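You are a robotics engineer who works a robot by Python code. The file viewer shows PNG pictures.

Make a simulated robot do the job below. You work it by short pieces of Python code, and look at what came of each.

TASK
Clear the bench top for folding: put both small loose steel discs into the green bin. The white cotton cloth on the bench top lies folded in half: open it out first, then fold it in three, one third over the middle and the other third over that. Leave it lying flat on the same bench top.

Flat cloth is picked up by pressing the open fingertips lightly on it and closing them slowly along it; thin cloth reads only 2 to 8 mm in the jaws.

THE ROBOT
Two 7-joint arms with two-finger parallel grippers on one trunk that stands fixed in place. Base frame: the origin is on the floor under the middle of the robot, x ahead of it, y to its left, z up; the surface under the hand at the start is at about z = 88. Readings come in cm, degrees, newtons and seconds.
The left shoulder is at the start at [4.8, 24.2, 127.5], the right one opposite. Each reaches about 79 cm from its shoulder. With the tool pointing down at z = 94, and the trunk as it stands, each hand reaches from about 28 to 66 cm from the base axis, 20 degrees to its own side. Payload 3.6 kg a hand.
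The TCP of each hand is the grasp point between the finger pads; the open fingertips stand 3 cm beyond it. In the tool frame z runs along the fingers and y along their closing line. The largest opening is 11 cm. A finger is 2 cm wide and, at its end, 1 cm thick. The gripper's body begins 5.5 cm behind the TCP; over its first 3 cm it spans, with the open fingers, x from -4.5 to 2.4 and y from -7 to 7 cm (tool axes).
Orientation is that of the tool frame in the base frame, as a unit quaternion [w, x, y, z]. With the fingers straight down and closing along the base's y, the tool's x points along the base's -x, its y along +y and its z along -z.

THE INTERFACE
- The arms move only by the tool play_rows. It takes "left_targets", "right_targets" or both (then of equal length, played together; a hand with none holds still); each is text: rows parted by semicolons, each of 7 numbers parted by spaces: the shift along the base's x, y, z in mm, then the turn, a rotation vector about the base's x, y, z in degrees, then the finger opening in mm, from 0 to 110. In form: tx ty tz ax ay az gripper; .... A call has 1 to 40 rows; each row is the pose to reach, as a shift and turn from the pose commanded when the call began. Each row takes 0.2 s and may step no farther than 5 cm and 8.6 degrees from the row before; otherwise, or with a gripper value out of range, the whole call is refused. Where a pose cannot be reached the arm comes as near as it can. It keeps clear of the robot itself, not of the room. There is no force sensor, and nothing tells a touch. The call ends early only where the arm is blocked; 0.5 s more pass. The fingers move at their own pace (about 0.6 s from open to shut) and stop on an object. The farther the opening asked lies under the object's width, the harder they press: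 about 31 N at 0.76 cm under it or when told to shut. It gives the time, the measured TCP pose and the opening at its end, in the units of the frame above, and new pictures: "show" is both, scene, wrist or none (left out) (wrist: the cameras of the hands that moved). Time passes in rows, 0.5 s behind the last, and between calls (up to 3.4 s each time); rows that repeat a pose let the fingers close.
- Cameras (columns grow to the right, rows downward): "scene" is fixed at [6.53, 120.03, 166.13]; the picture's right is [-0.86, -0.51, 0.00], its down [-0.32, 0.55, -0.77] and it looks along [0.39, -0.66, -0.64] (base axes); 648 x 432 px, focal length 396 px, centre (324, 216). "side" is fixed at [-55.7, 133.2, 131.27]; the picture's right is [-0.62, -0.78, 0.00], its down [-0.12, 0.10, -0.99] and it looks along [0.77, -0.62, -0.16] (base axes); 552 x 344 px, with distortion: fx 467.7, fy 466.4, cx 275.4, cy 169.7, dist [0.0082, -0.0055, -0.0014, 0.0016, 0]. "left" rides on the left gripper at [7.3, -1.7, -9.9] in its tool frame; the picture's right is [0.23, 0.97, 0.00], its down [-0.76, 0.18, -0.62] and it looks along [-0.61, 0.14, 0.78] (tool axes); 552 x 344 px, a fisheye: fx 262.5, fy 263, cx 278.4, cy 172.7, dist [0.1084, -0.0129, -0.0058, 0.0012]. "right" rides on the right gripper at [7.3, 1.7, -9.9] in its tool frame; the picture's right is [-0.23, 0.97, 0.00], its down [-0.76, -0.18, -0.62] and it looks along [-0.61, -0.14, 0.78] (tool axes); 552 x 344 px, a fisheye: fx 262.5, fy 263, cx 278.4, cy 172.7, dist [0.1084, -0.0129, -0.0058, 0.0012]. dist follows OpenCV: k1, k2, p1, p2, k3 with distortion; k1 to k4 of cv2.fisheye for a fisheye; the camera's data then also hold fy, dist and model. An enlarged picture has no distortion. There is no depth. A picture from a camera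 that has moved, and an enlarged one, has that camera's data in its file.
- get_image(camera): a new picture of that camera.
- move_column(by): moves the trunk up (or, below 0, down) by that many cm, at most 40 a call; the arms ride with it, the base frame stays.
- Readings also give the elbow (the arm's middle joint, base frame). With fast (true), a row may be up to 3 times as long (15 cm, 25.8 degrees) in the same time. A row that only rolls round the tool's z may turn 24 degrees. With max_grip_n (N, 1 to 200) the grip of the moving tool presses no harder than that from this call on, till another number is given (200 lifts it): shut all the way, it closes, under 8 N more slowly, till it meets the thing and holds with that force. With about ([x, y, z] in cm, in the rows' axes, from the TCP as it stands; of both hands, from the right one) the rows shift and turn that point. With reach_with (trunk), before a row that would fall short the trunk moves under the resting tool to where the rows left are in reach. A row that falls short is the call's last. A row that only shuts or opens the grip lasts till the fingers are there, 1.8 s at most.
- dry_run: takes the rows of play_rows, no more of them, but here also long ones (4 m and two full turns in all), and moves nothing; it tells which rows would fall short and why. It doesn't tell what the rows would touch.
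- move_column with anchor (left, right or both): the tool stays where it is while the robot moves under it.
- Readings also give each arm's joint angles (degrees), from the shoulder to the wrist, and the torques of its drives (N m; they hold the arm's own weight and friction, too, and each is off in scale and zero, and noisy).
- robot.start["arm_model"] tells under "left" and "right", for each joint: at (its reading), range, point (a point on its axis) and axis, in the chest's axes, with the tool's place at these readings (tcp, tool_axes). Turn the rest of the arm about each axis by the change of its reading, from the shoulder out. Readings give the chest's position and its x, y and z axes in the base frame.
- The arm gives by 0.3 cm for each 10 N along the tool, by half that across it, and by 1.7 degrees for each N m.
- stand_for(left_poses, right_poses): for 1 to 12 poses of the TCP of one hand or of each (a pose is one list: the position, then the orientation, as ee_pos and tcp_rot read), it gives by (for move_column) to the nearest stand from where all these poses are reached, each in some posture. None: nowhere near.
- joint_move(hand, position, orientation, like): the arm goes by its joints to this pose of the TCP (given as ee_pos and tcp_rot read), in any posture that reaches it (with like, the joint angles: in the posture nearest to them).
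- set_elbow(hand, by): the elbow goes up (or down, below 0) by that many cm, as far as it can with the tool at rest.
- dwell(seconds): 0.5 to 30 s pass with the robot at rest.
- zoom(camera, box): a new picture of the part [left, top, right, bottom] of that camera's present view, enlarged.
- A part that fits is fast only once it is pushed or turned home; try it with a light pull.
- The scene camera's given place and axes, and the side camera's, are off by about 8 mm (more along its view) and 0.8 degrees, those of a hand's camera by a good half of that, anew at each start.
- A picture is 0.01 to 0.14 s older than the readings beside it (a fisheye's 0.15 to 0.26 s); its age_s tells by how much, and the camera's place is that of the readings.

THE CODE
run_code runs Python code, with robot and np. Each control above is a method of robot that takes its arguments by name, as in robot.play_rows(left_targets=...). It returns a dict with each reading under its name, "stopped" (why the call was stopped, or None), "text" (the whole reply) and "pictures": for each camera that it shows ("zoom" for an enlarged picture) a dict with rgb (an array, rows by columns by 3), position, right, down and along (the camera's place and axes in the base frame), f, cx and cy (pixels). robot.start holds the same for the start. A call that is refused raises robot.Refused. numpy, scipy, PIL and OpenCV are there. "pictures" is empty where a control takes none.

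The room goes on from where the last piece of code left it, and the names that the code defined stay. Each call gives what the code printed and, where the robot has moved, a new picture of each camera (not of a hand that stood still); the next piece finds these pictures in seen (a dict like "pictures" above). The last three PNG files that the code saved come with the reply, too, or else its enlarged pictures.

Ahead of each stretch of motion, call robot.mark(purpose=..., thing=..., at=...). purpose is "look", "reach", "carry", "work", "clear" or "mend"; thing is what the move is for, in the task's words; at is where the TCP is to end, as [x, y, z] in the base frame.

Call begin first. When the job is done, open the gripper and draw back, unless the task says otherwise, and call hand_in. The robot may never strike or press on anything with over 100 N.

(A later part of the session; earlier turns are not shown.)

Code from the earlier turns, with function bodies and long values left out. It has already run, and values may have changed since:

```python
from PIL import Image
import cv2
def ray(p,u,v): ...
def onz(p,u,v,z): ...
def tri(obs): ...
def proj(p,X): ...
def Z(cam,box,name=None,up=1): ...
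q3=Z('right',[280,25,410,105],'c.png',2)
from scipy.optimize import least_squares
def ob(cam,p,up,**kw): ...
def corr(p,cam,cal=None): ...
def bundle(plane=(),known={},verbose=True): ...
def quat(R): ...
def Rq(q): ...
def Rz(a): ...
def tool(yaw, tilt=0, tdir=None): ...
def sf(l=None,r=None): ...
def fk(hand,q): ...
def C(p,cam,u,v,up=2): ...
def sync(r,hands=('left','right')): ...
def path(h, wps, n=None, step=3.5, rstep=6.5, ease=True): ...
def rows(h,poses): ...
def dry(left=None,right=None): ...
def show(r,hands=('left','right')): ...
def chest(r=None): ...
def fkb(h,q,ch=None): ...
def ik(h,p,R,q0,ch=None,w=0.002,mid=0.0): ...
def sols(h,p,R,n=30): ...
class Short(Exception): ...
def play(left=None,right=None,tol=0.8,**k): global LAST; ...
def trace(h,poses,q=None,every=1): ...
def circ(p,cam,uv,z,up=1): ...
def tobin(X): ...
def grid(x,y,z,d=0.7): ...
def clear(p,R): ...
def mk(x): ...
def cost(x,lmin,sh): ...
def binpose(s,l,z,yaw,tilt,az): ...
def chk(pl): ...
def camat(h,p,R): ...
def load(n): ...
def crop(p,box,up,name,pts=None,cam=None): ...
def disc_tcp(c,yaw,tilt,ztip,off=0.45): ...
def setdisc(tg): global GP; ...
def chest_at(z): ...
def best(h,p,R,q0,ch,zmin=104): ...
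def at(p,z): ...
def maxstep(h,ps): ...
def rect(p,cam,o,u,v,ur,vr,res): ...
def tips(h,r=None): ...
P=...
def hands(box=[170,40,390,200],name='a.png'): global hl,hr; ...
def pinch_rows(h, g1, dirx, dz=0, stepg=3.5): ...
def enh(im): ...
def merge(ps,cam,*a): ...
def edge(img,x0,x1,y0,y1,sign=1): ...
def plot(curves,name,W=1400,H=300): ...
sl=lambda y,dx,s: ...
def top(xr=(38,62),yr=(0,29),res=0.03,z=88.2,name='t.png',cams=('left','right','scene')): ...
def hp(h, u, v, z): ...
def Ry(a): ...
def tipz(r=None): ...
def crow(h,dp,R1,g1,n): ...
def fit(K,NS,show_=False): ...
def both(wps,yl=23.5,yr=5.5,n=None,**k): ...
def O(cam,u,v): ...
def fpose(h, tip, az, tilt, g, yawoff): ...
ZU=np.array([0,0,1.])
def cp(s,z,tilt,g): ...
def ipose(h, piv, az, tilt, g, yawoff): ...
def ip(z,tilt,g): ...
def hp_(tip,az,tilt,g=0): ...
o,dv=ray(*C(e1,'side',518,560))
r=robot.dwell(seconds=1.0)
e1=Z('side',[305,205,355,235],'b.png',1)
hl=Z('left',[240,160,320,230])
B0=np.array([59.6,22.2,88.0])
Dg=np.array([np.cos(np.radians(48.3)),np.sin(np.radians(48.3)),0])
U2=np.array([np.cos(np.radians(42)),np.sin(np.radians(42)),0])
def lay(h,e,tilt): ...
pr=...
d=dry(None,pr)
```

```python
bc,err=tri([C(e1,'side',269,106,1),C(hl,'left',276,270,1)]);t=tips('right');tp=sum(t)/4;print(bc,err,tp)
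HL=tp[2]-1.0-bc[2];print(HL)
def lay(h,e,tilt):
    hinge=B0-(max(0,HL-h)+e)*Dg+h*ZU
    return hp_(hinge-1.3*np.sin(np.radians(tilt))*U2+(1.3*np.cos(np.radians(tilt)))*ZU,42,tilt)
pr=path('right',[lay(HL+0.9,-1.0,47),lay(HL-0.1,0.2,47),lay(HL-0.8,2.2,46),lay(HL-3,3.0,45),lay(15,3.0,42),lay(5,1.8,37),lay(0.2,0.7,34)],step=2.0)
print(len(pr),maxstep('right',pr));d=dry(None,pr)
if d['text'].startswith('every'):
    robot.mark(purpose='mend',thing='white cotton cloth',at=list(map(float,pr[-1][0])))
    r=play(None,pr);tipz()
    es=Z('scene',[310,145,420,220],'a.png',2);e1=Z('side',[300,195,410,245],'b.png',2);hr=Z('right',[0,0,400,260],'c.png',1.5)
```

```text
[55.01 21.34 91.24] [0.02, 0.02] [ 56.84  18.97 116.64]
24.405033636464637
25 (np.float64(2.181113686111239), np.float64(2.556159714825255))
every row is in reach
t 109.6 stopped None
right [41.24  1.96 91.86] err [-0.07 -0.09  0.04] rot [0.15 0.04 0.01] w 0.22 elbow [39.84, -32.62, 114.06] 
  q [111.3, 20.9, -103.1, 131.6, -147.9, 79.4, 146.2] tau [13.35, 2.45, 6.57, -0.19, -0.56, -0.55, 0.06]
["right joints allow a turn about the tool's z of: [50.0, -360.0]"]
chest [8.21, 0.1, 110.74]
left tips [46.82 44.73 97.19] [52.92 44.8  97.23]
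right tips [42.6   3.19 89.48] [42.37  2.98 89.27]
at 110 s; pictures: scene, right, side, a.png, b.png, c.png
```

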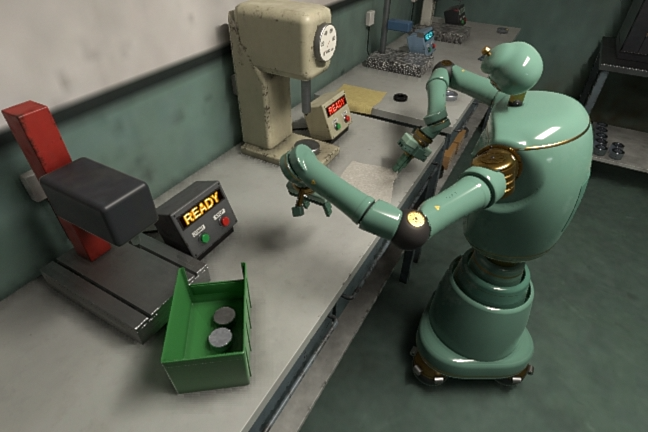

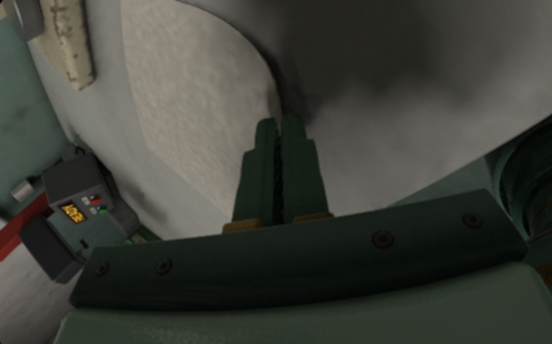

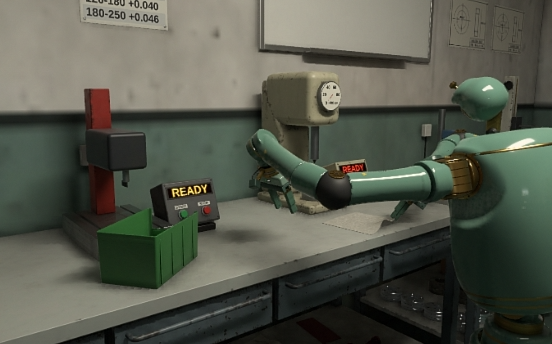

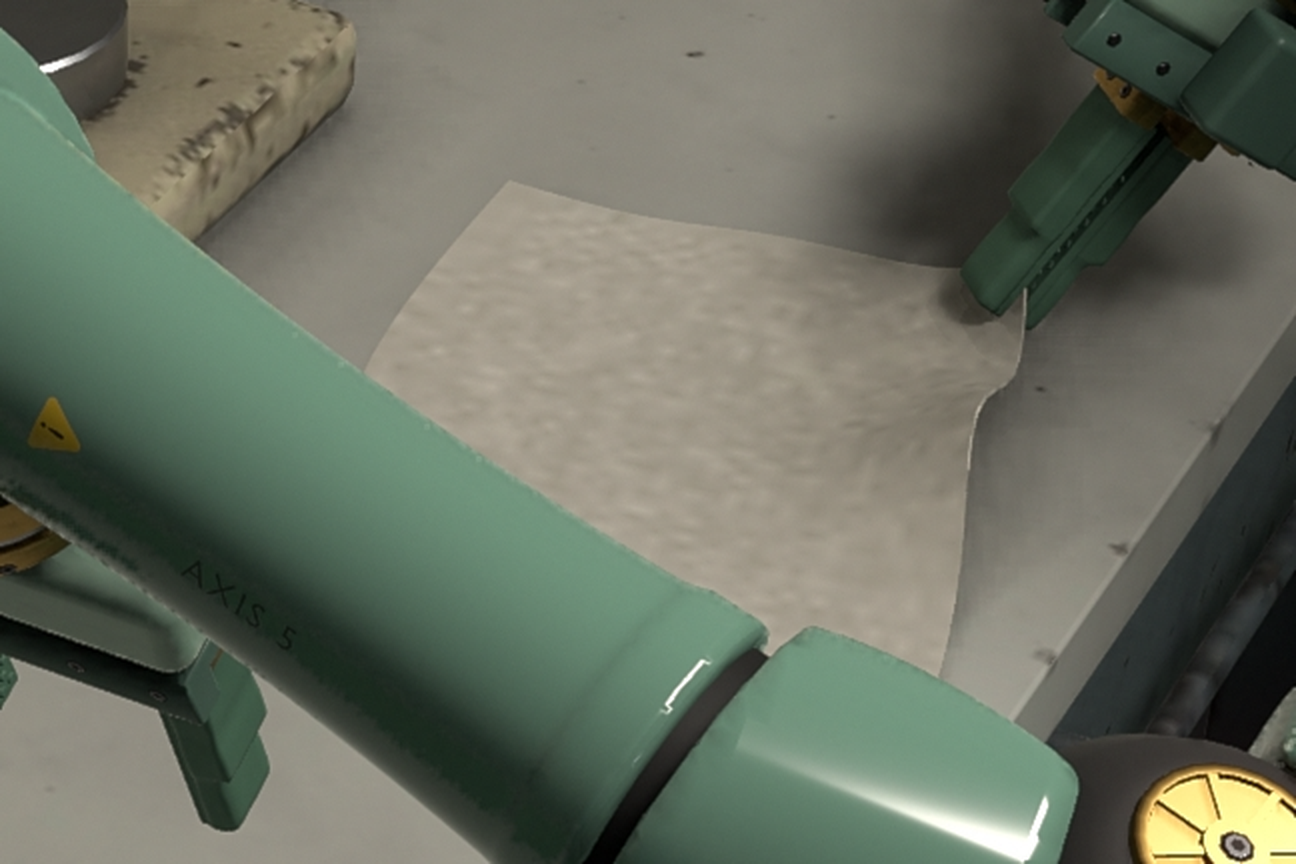

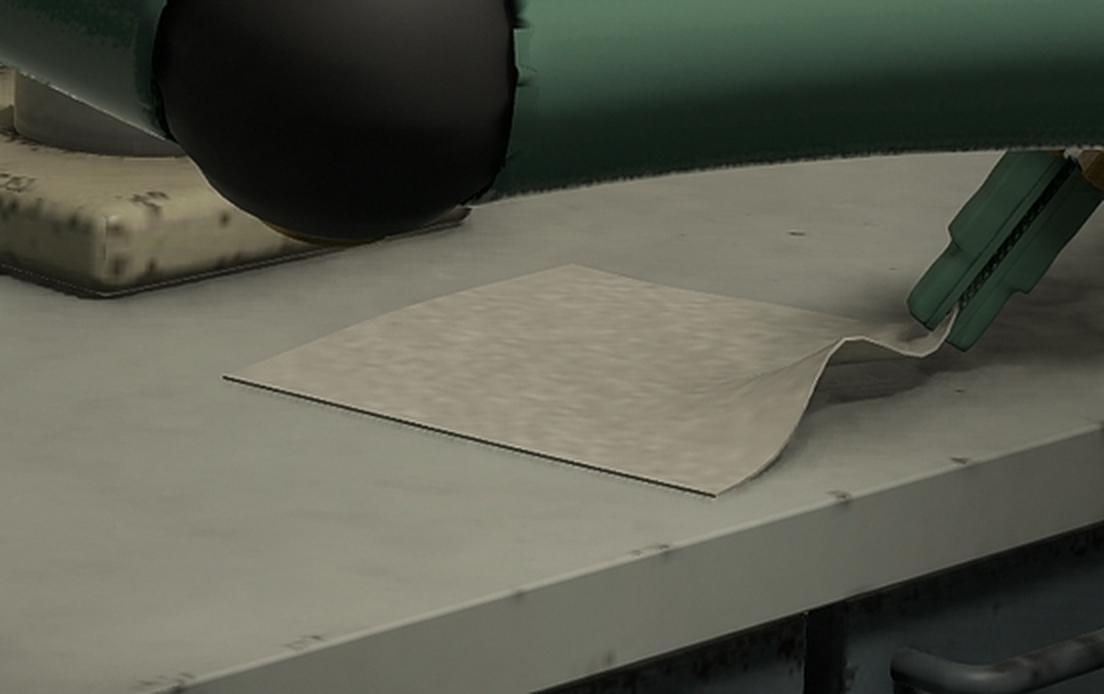

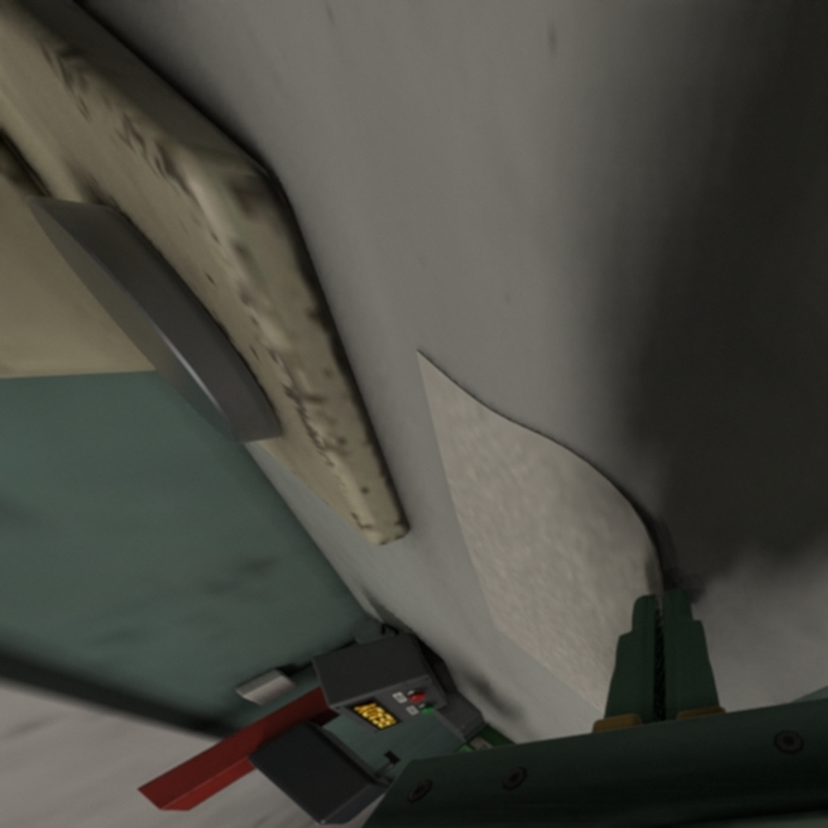

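```python
tp=np.array([42.4,3.05,89.25])
def op(s,z,tilt,g): return fpose('right',tp+s*U2+z*ZU,42,tilt,g,90)
robot.mark(purpose='clear',thing='white cotton cloth',at=[41,0,96])
pr=[op(0,0,34,14),op(-0.6,-0.2,32,28),op(-1.8,-0.2,27,36),op(-3.2,0.1,21,42),op(-4.0,1.5,15,46),op(-4.0,3.5,9,50),op(-3.6,5,4,54)]
print(maxstep('right',pr));d=dry(None,pr)
if d['text'].startswith('every'):
    r=play(None,pr);tipz()
    es=Z('scene',[310,145,420,220],'a.png',2);e1=Z('side',[300,195,410,245],'b.png',2);hr=Z('right',[60,0,380,260],'c.png',1.5)
```

```text
(np.float64(1.9420087151423977), np.float64(6.000000000000001))
every row is in reach
t 111.5 stopped None
right [41.51  2.24 97.57] err [-0.06 -0.06  0.14] rot [-0.03 -0.1   0.15] w 5.41 elbow [40.09, -27.61, 119.9] 
  q [121.1, 11.3, -96.3, 108.1, -106.3, 95.5, 114.3] tau [14.46, 3.56, 6.86, -1.84, -0.16, -0.32, 0.13]
["right joints allow a turn about the tool's z of: [60.0, -280.0]"]
chest [8.2, 0.1, 110.74]
left tips [46.81 44.72 97.19] [52.91 44.79 97.23]
right tips [43.73  4.24 94.77] [39.61  0.51 94.38]
at 111 s; pictures: scene, right, side, a.png, b.png, c.png
```

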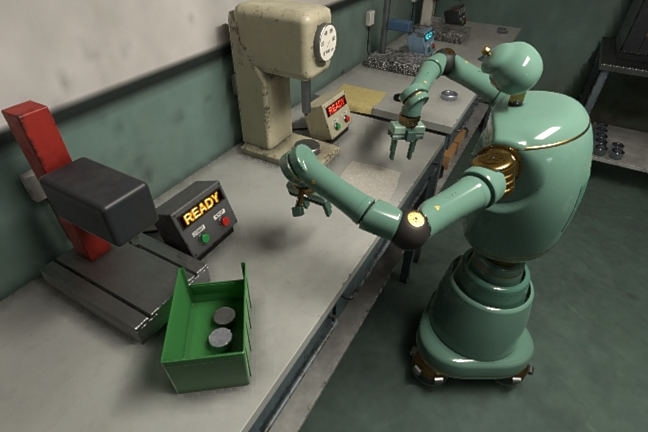

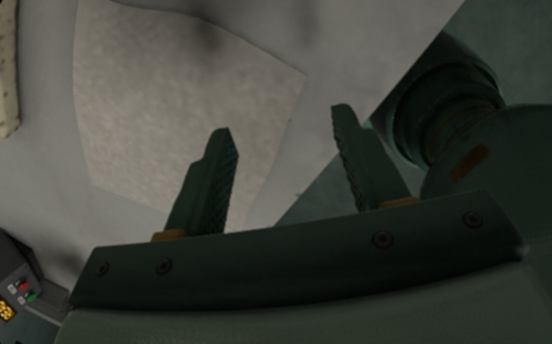

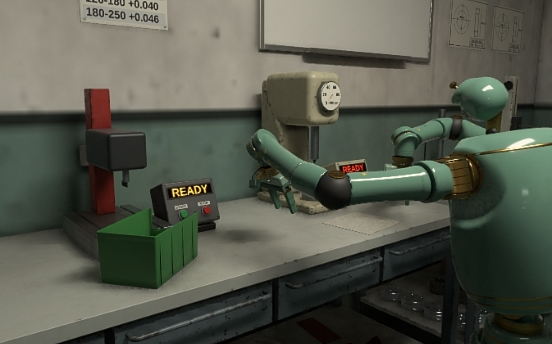

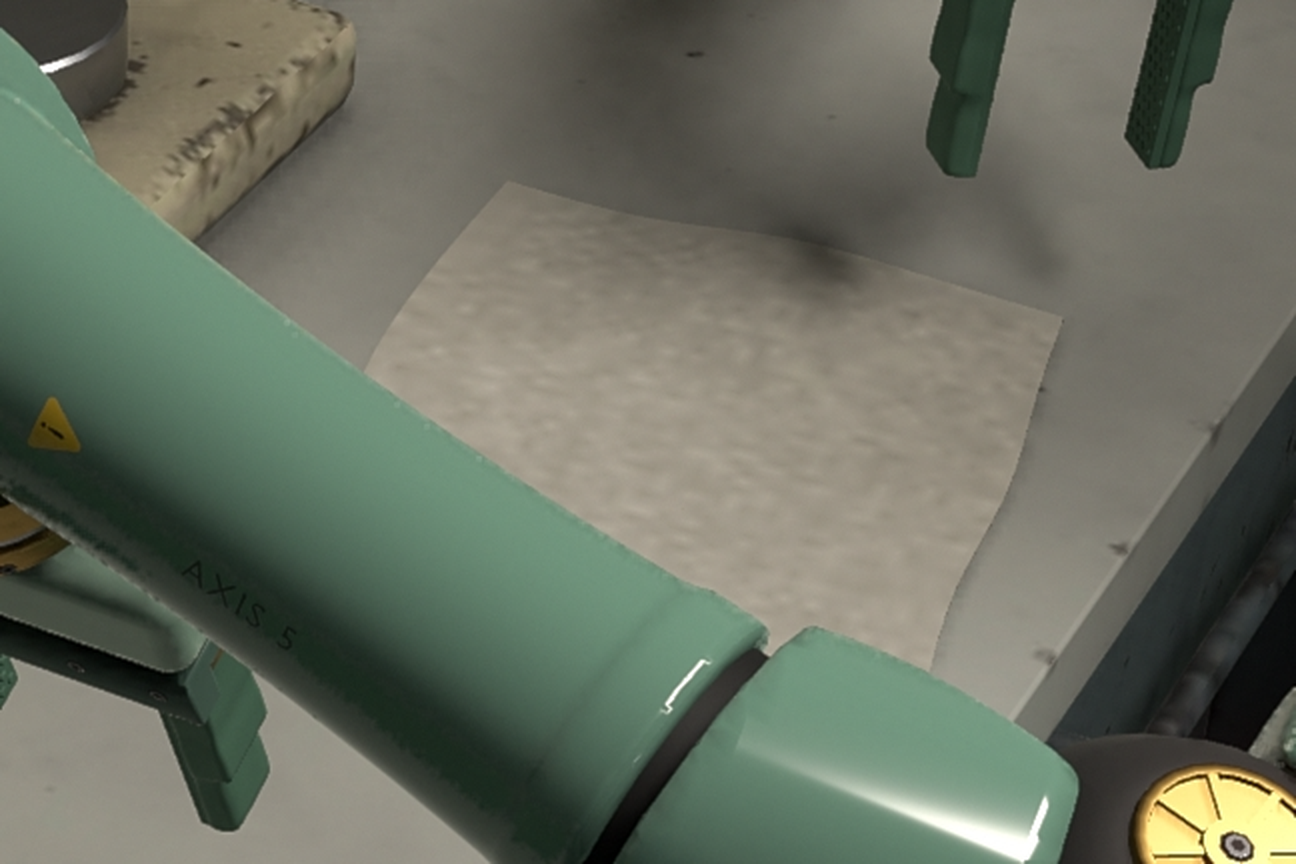

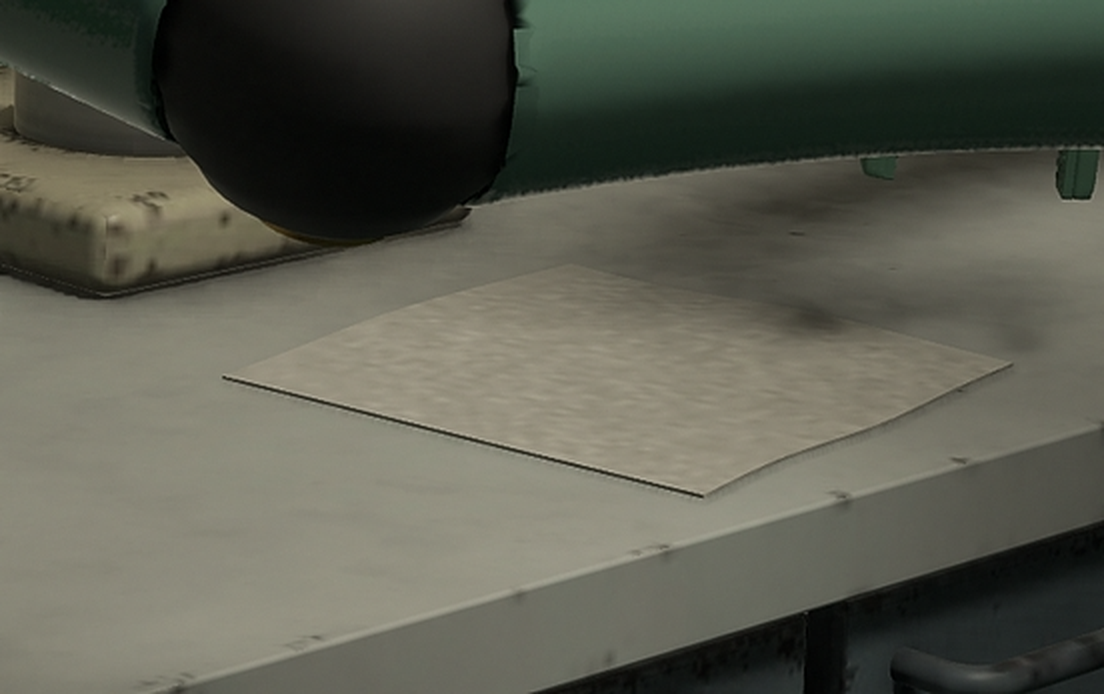

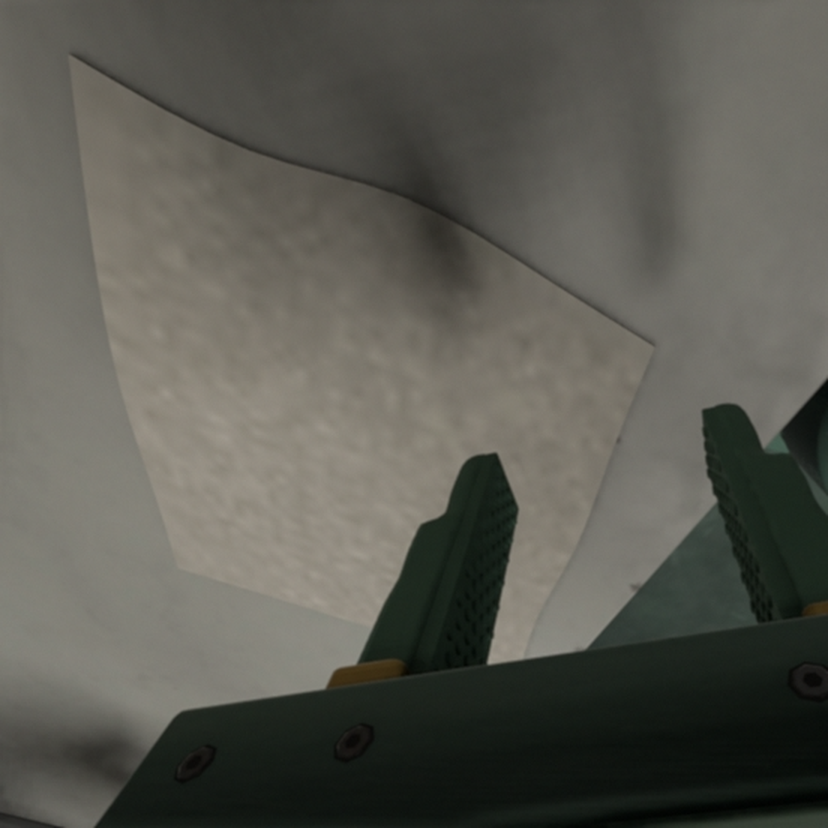

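```python
def topv(pairs,xr=(34,64),yr=(-5,30),res=0.05,z=88.1,name='t.png',pts=None):
    out=[]
    for p,cam in pairs:
        im=rect(p,cam,(xr[1],yr[1],z),(0,-1,0),(-1,0,0),(0,yr[1]-yr[0]),(0,xr[1]-xr[0]),(res,res));im=np.clip(im*1.35,0,255).astype(np.uint8).copy()
        for x in range(int(xr[0]),int(xr[1])+1,2):
            v=int((xr[1]-x)/res);cv2.line(im,(0,v),(8,v),(255,255,0));cv2.putText(im,str(x),(10,v+4),0,0.4,(255,255,0))
        for y in range(int(yr[0])+1,int(yr[1])+1,2):
            u=int((yr[1]-y)/res);cv2.line(im,(u,0),(u,8),(255,255,0));cv2.putText(im,str(y),(u-6,20),0,0.4,(255,255,0))
        if pts is not None:
            for q_ in pts: cv2.circle(im,(int((yr[1]-q_[1])/res),int((xr[1]-q_[0])/res)),2,(255,0,0),-1)
        out.append(im)
    Image.fromarray(np.hstack(out)).save(name)
topv([(hr,'right'),(e1,'side')],name='a.png')
cs=dict(FR=tri([C(hr,'right',69,55,1.5),C(es,'scene',509,181)])[0],NR=tri([C(hr,'right',656,346,1.5),C(es,'scene',1063,318),C(e1,'side',1013,364)])[0],FL=tri([C(hr,'right',178,569,1.5),C(e1,'side',223,376)])[0],NL=onz(*C(e1,'side',704,494),88.12))
print(cs)
for a_,b_ in (('NR','FR'),('NL','FL'),('NR','NL'),('FR','FL'),('NR','FL'),('NL','FR')): print(a_,b_,np.linalg.norm(cs[a_]-cs[b_]).round(2))
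```

```text
{'FR': array([59.47,  2.28, 88.14]), 'NR': array([40.88,  0.66, 88.1 ]), 'FL': array([56.28, 23.39, 88.08]), 'NL': array([37.23, 21.17, 88.12])}
NR FR 18.66
NL FL 19.18
NR NL 20.83
FR FL 21.35
NR FL 27.46
NL FR 29.18
at 111 s; pictures: a.png
```

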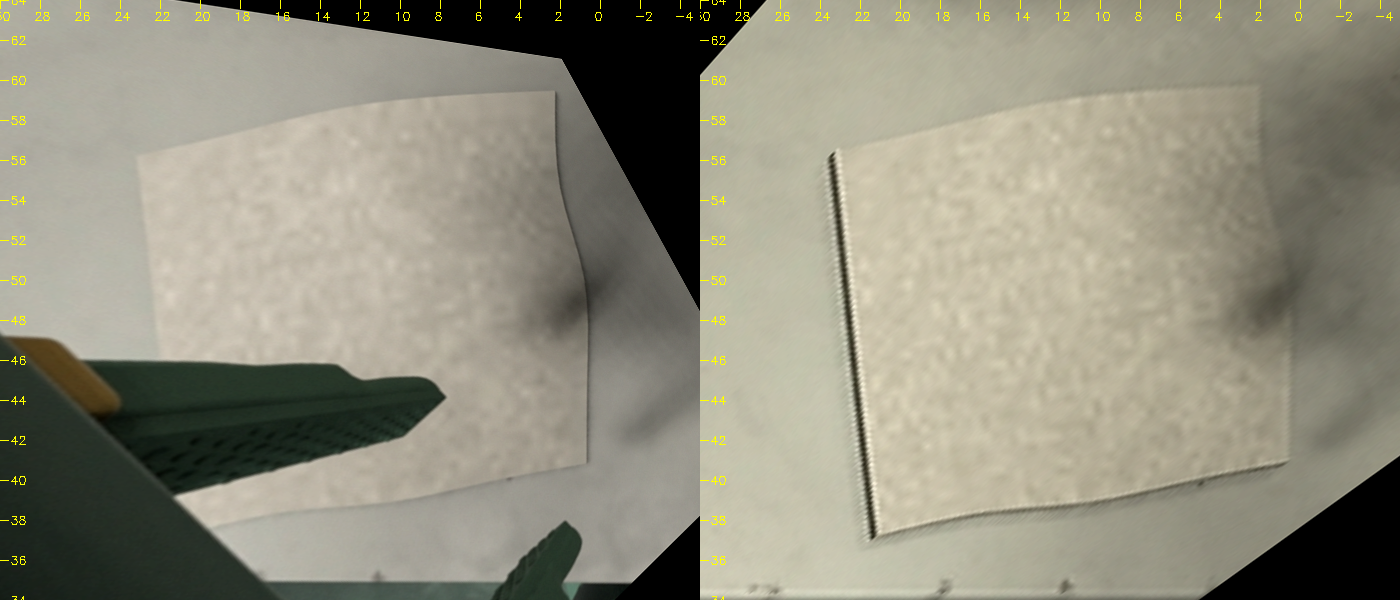

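```python
hr2=Z('right',[65,0,220,200]);hr3=Z('right',[130,10,320,220])
def hp_f(im,s1=2.5,s2=18):
    g=im.astype(np.float32).mean(2);return cv2.GaussianBlur(g,(0,0),s1)/np.maximum(cv2.GaussianBlur(g,(0,0),s2),1)-1
u0=P['FR0']-P['NR0'];u0[2]=0;u0/=np.linalg.norm(u0);v0_=np.array([-u0[1],u0[0],0])
ref=rect(q3,'right',at(P['NR0'],88.28),v0_,u0,(-1,23),(-1,11),(0.03,0.03))
now=rect(hr2,'right',(48,0,88.1),(0,1,0),(1,0,0),(-1,25),(-2,13),(0.03,0.03))
vis=lambda f:np.clip(128+f*2500,0,255).astype(np.uint8)
Rf,Nw=hp_f(ref),hp_f(now)
out=np.full((Rf.shape[0]+Nw.shape[0],Nw.shape[1]),128,np.uint8);out[:Rf.shape[0],:Rf.shape[1]]=vis(Rf);out[Rf.shape[0]:]=vis(Nw)
Image.fromarray(out).resize((int(out.shape[1]*1.3),int(out.shape[0]*1.3))).save('a.png')
```

```text
at 111 s; pictures: a.png
```

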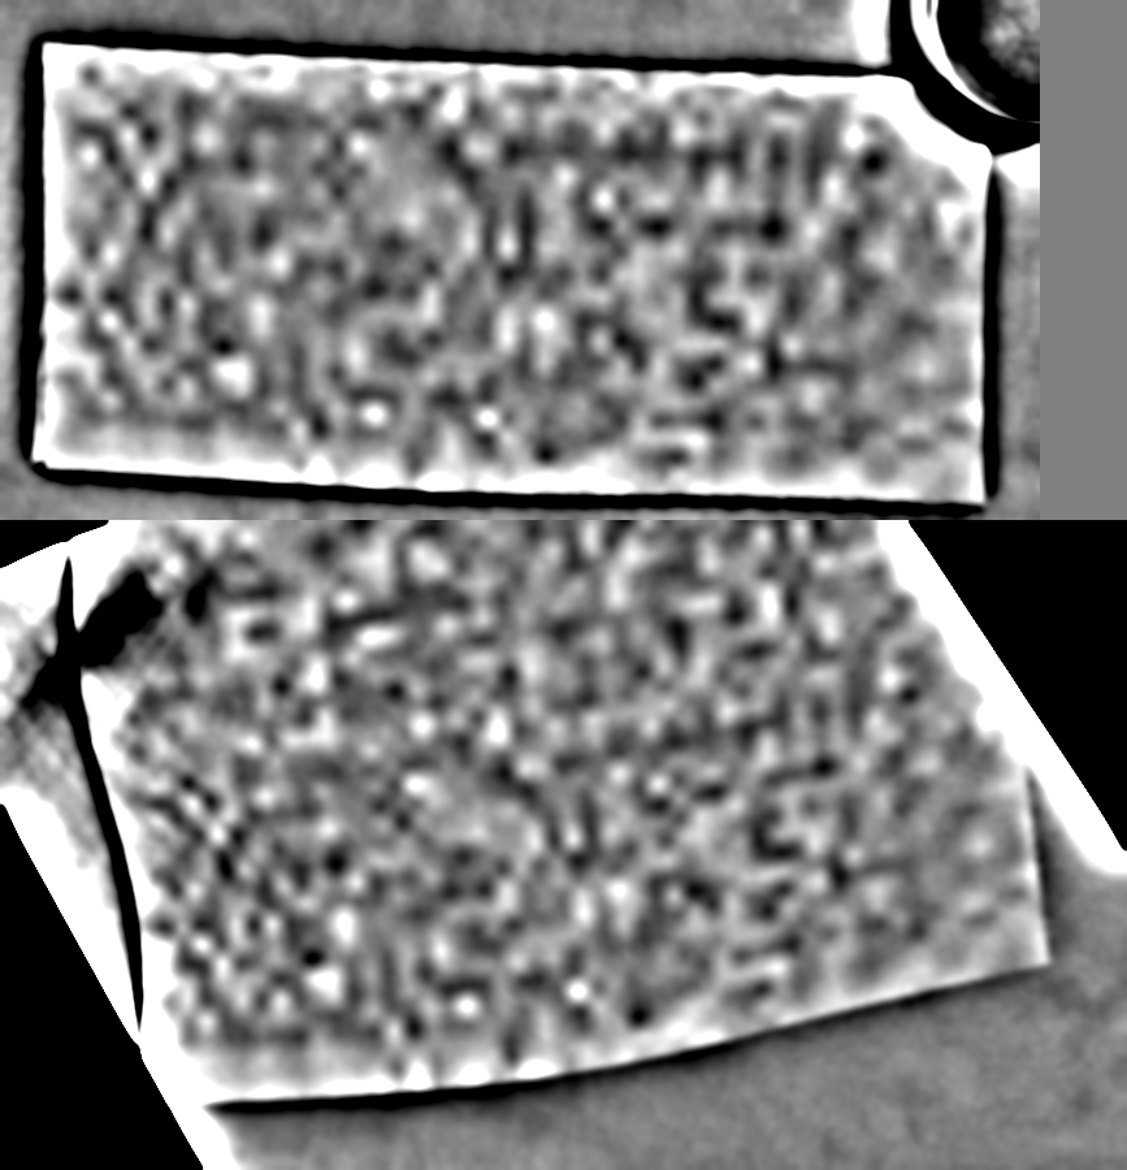

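```python
b1=Z('right',[100,0,310,200]);r=robot.dwell(seconds=4);LAST=r;b2=Z('right',[100,0,310,200])
dd=np.abs(cv2.GaussianBlur(b1['rgb'].astype(np.float32),(0,0),1)-cv2.GaussianBlur(b2['rgb'].astype(np.float32),(0,0),1)).mean(2)
Image.fromarray(np.hstack([b2['rgb'],np.repeat(np.clip(dd*15,0,255).astype(np.uint8)[...,None],3,2)])).save('a.png')
```

```text
at 115 s; pictures: scene, side, a.png
```

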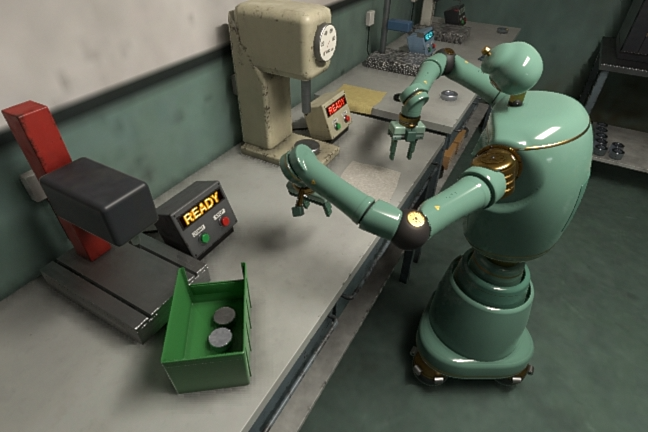

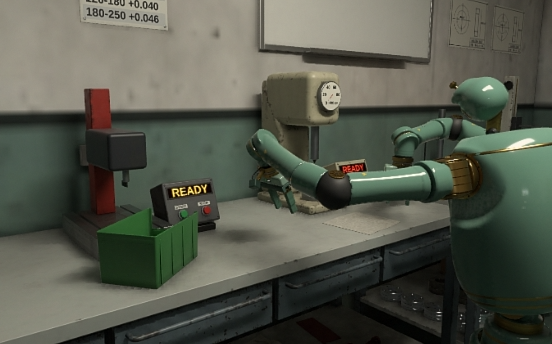

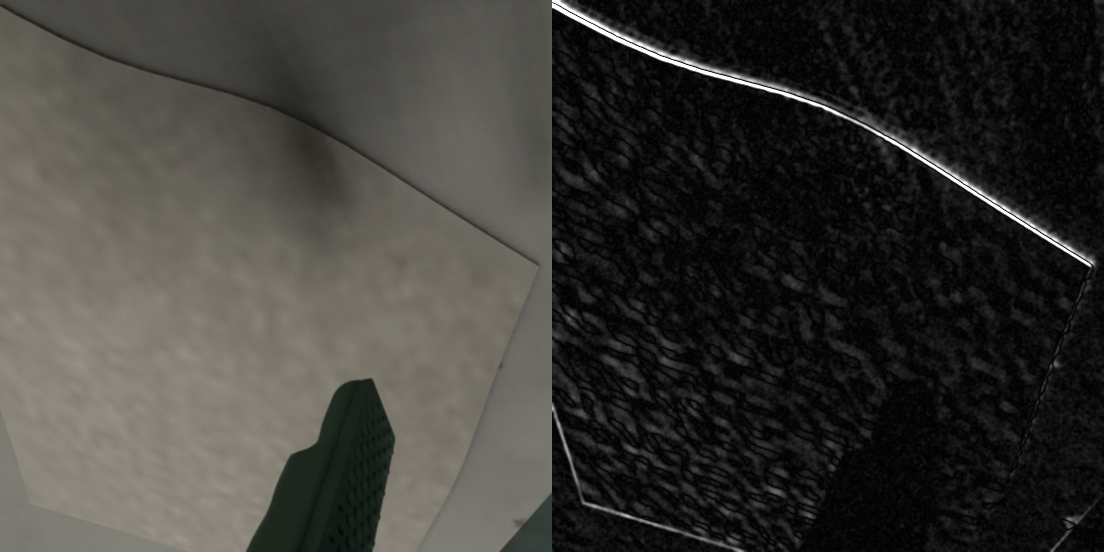

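```python
import inspect
sc=Z('scene',[310,145,420,220]);sd=Z('side',[300,195,410,245])
Image.fromarray(np.vstack([cv2.resize(sc['rgb'],(1100,750),interpolation=cv2.INTER_CUBIC),cv2.resize(sd['rgb'],(1100,500),interpolation=cv2.INTER_CUBIC)])).save('a.png')
gl=robot.get_image(camera='left')['pictures']['left'];gr=robot.get_image(camera='right')['pictures']['right']
Image.fromarray(np.hstack([gl['rgb'],gr['rgb']])).resize((1656,516),Image.LANCZOS).save('b.png')
zr=Z('right',[100,0,450,344]);zl=Z('left',[100,0,450,344])
topv([(sc,'scene'),(zr,'right')],name='t.png')
print(sc['rgb'].shape,zr['rgb'].shape)
```

```text
(432, 648, 3) (552, 552, 3)
at 115 s; pictures: a.png, b.png, t.png
```

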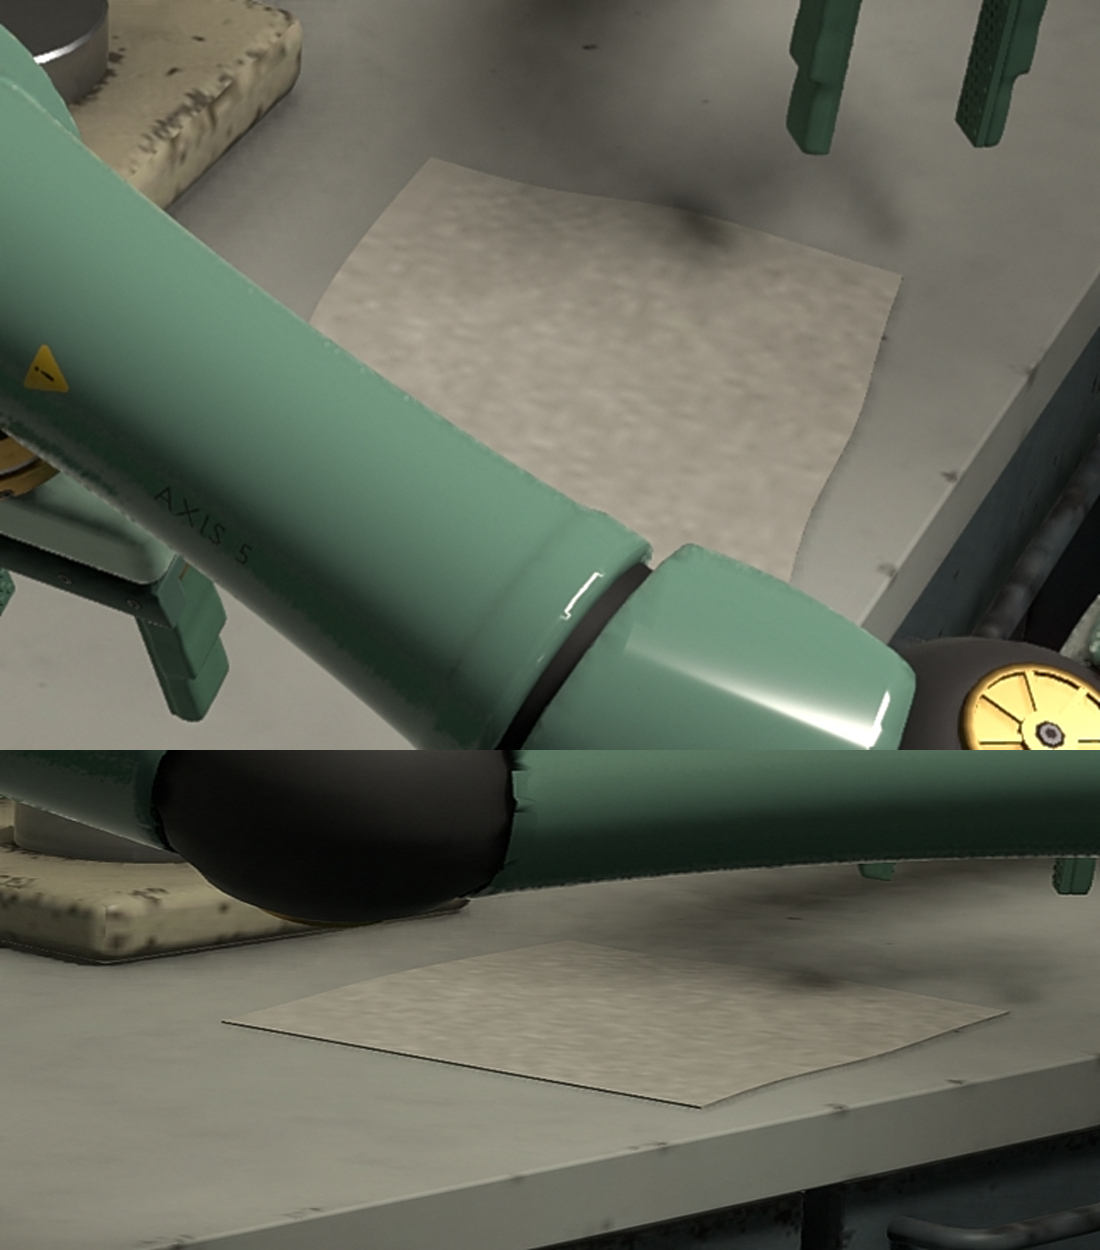

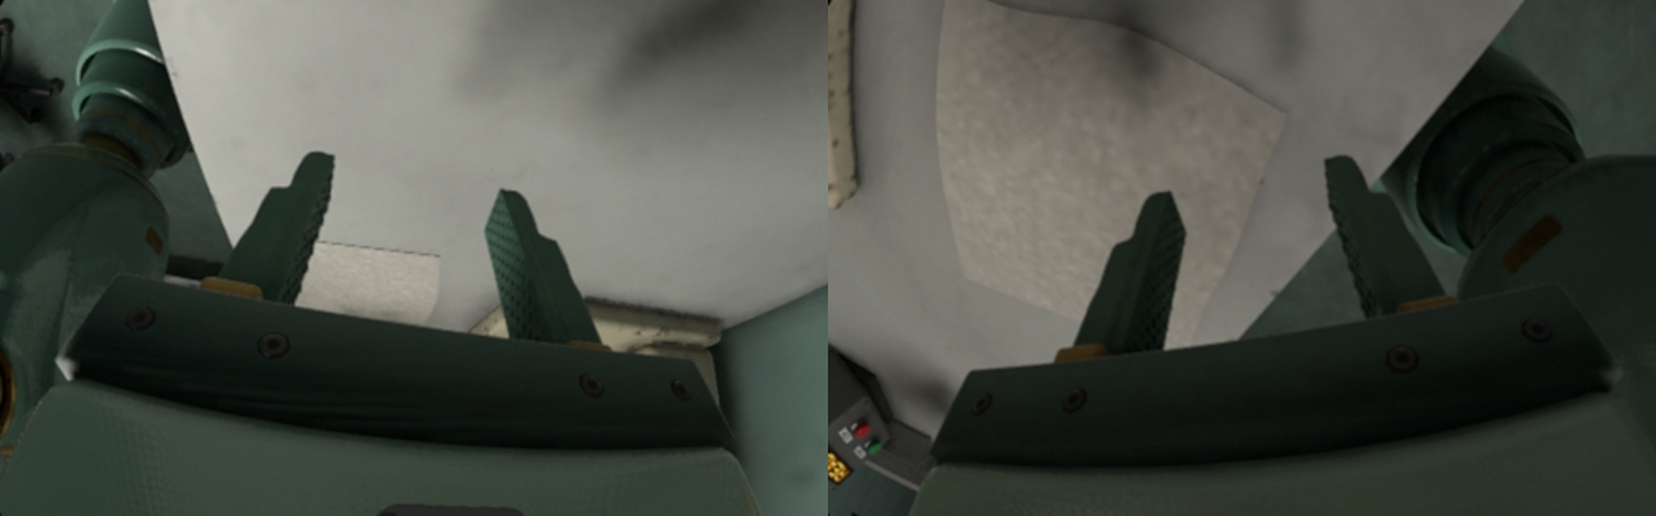

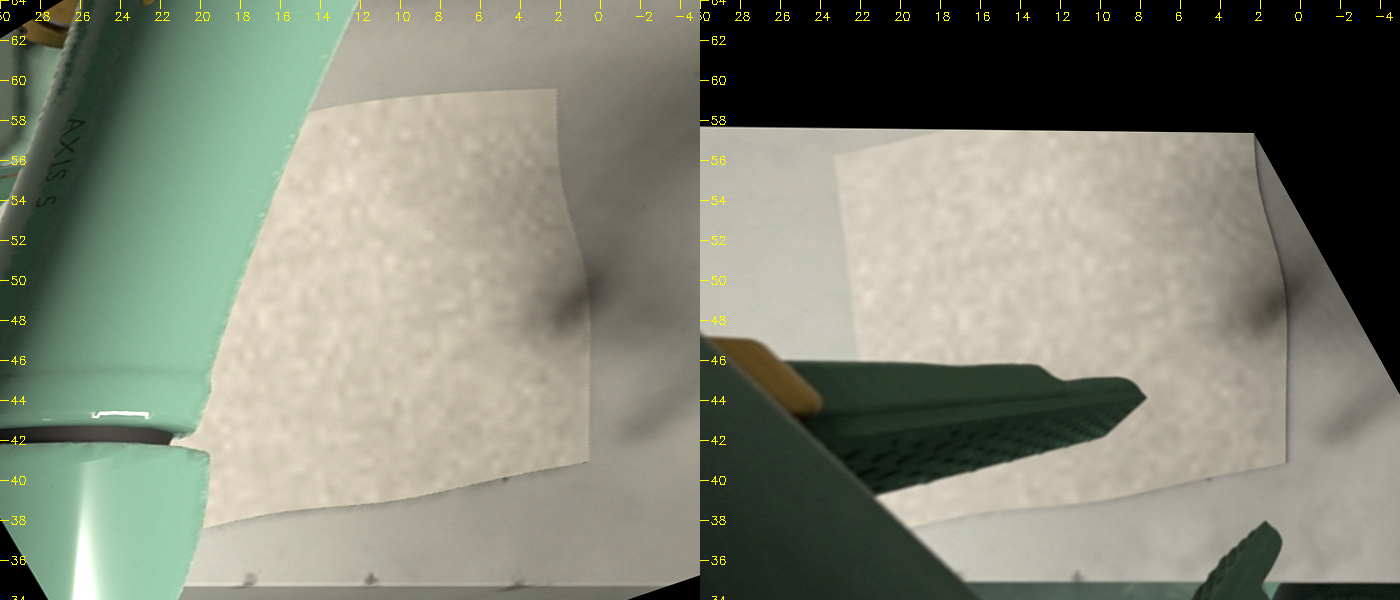

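```python
# mosaic of right-camera zooms, rectified on the bench
boxes=[[60,0,220,160],[170,0,330,160],[60,100,220,260],[170,90,330,250]]
zs=[Z('right',b) for b in boxes]
topv([(z,'right') for z in zs[:2]],name='a.png')
topv([(z,'right') for z in zs[2:]],name='b.png')
d=np.abs(b1['rgb'].astype(float)-b2['rgb'].astype(float)).mean(2)
Image.fromarray(np.hstack([b1['rgb'],np.repeat(np.clip(d*10,0,255).astype(np.uint8)[...,None],3,2)])).save('c.png')
print(b1['position'],b2['position'],b1['along'],b2['along'])
```

```text
[ 44.52  -4.84 107.21] [ 44.52  -4.83 107.17] [-0.26  0.58 -0.77] [-0.26  0.58 -0.77]
at 115 s; pictures: a.png, b.png, c.png
```

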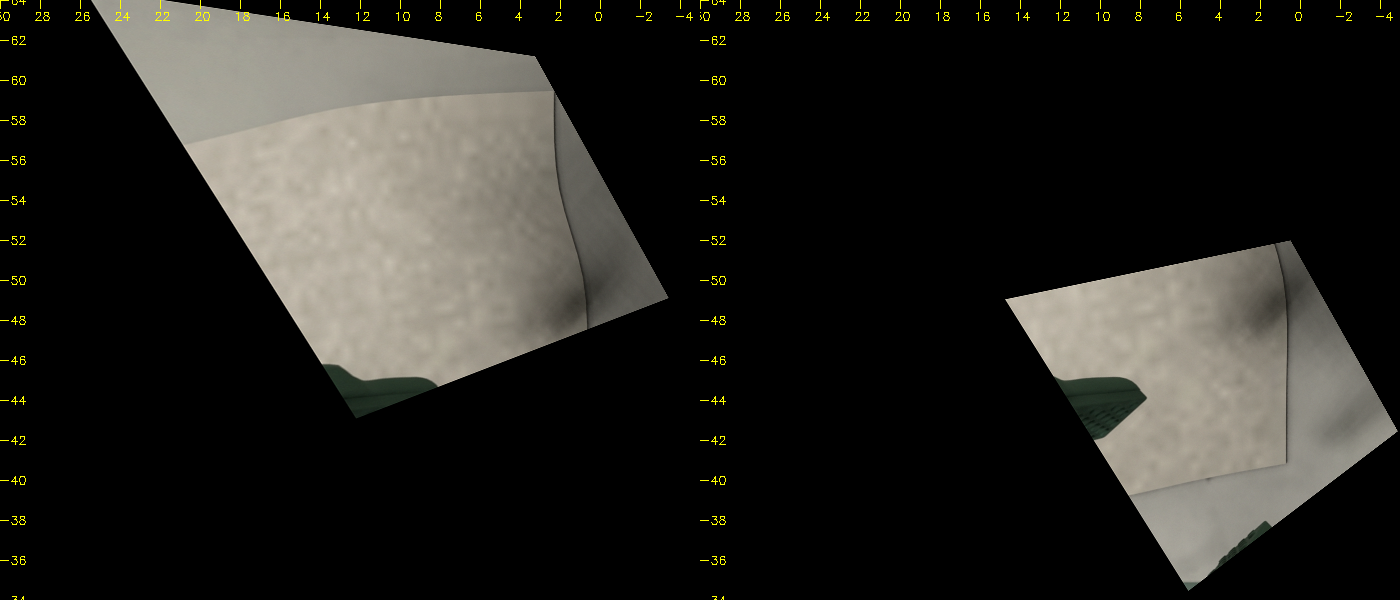

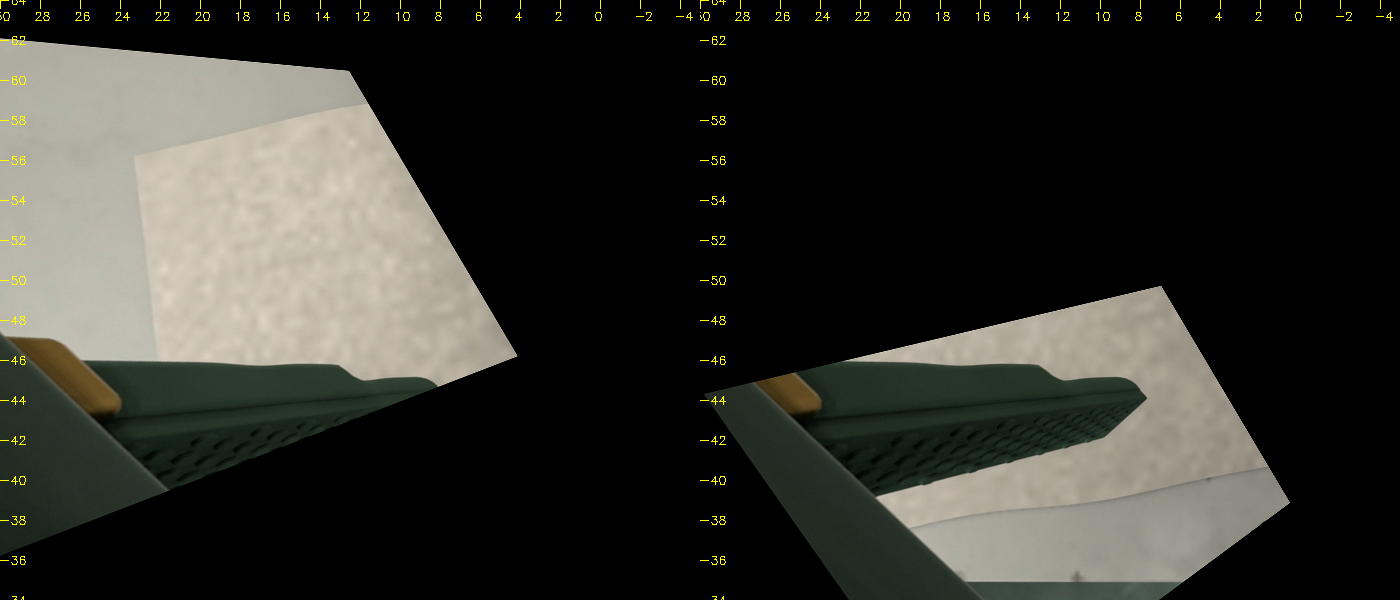

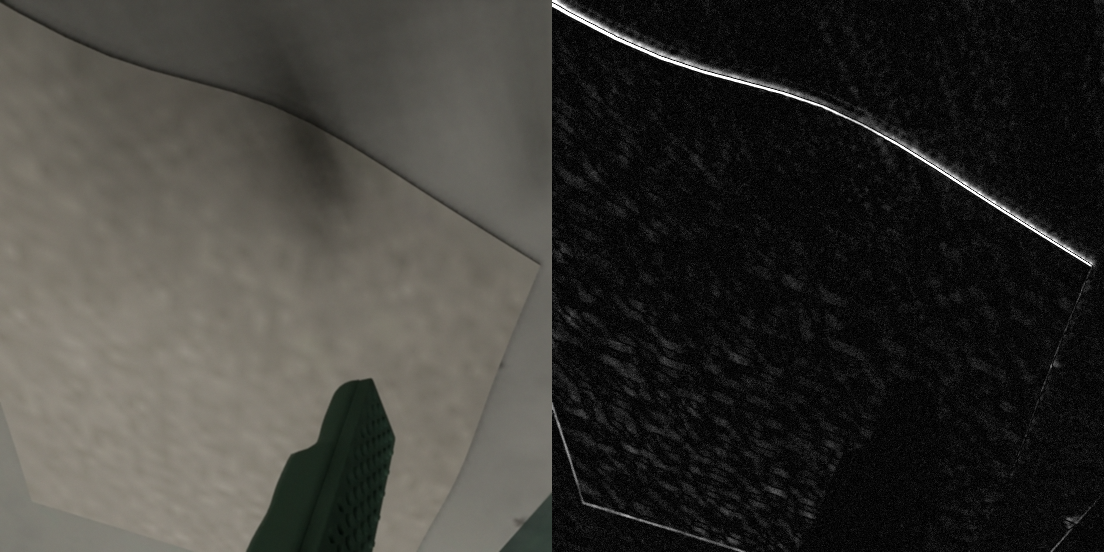

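```python
from scipy.ndimage import gaussian_filter, gaussian_filter1d
from scipy.interpolate import CubicSpline
def edge(z,cam,A,B,half=1.6,res=0.02,sign=1,ch=None,step=0.1):
    A=np.array([*A,88.15]);B=np.array([*B,88.15]);L=np.linalg.norm(B-A);u=(B-A)/L;v=np.array([-u[1],u[0],0])
    im=rect(z,cam,A,u,v,(0,L),(-half,half),(step,res)).astype(float)
    return im,A,u,v
NRc,FRc,FLc,NLc=(40.88,0.66),(59.47,2.28),(56.28,23.39),(37.23,21.17)
outs=[]
for z,A,B in [(zs[0],NRc,FRc),(zs[1],NRc,FRc),(zs[0],FRc,FLc),(zs[2],FRc,FLc),(zs[3],NRc,NLc),(zs[1],NRc,NLc)]:
    im,*_=edge(z,'right',A,B,step=0.025,res=0.01,half=1.0)
    im=np.pad(im,((0,4),(0,900-im.shape[1]),(0,0)))
    outs.append(np.clip(im*1.3,0,255).astype(np.uint8))
Image.fromarray(np.vstack(outs)).save('a.png')
```

```text
at 115 s; pictures: a.png
```

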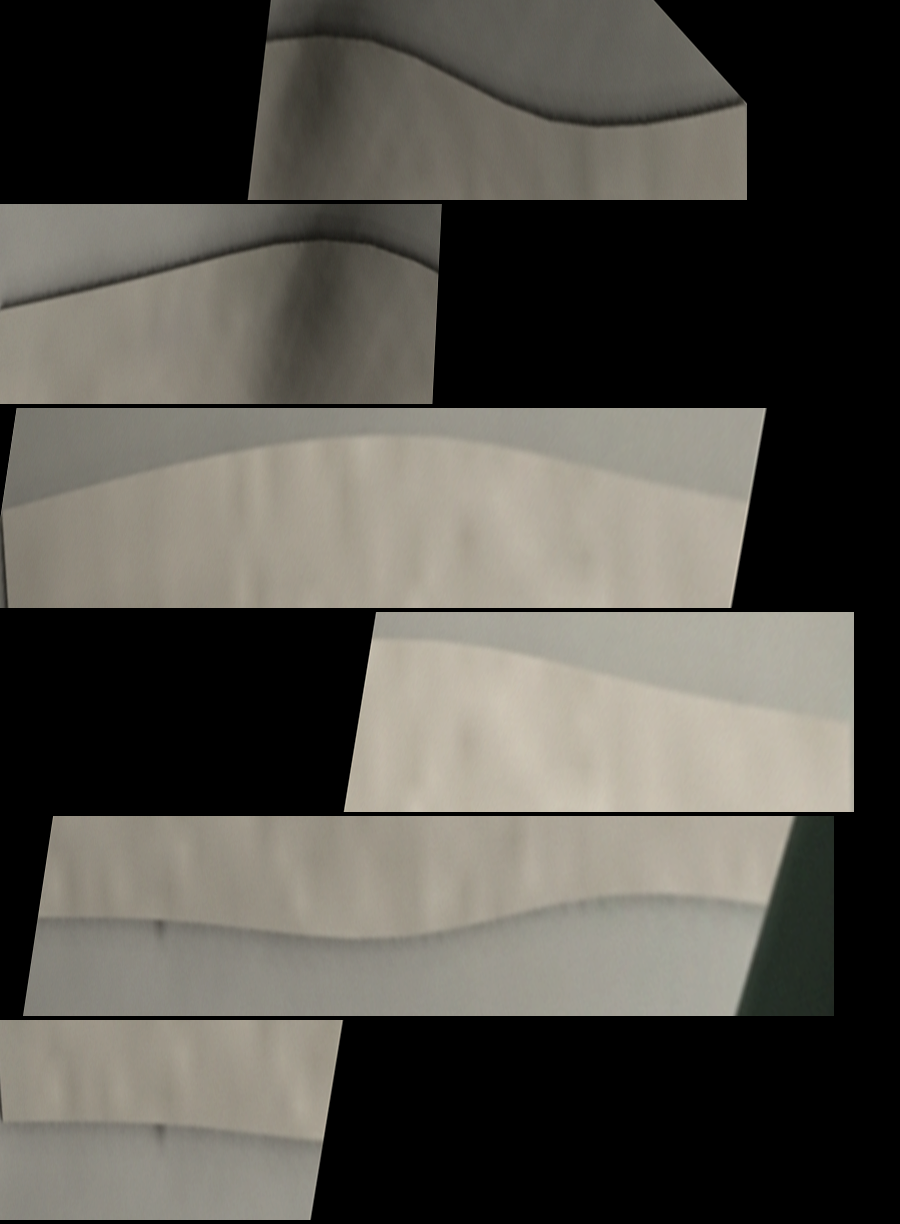

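```python
def trace_edge(zlist,A,B,mode):
    T=[];Y=[]
    for z in zlist:
        im,A3,u,v=edge(z,'right',A,B,half=1.0,res=0.01,step=0.05)
        g=gaussian_filter(im.mean(2),(2,1.5))
        ok=(im.sum(2)>0)
        for j in range(3,im.shape[1]-3):
            if not ok[:,max(j-4,0):j+5].all() or g[:,j].min()<35: continue
            d=np.gradient(g[:,j])*mode
            k=np.argmax(d[5:-5])+5
            w=np.clip(d[k-4:k+5],0,None);kk=(w*np.arange(k-4,k+5)).sum()/w.sum()
            T.append(j*0.05);Y.append(kk*0.01-1)
    return np.array(T),np.array(Y),np.linalg.norm(np.array(B)-A)
def basis(t,n,kind):
    if kind=='cr':
        P=np.eye(n+1);P=np.vstack([2*P[0]-P[1],P,2*P[-1]-P[-2]])
        s=t*n;i=np.minimum(s.astype(int),n-1);f=(s-i)[:,None]
        return 0.5*(2*P[i+1]+(P[i+2]-P[i])*f+(2*P[i]-5*P[i+1]+4*P[i+2]-P[i+3])*f**2+(3*P[i+1]-P[i]-3*P[i+2]+P[i+3])*f**3)
    return CubicSpline(np.linspace(0,1,n+1),np.eye(n+1),bc_type=kind)(t)
E={'right':trace_edge([zs[0],zs[1]],NRc,FRc,1),'far':trace_edge([zs[0],zs[2]],FRc,FLc,1),'near':trace_edge([zs[1],zs[3]],NRc,NLc,-1)}
for k,(T,Y,L) in E.items():
    print(k,len(T),round(L,2))
    for kind in('cr','natural'):
        o=[]
        for n in range(2,9):
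            Bm=basis(T/L,n,kind);c=least_squares(lambda c:Bm@c-Y,np.zeros(n+1),loss='soft_l1',f_scale=0.01).x
            o.append(round(float(np.median(np.abs(Bm@c-Y)))*10,3))
        print('  ',kind,o)
```

```text
right 245 18.66
   cr [0.19, 0.353, 0.081, 0.058, 0.049, 0.028, 0.02]
   natural [0.305, 0.4, 0.021, 0.051, 0.02, 0.012, 0.007]
far 582 21.35
   cr [0.241, 0.341, 0.057, 0.059, 0.032, 0.024, 0.019]
   natural [0.207, 0.254, 0.028, 0.039, 0.024, 0.018, 0.017]
near 492 20.83
   cr [0.261, 0.4, 0.135, 0.081, 0.052, 0.032, 0.021]
   natural [0.314, 0.381, 0.05, 0.065, 0.021, 0.017, 0.013]
at 115 s; pictures: none, as the robot has not moved
```

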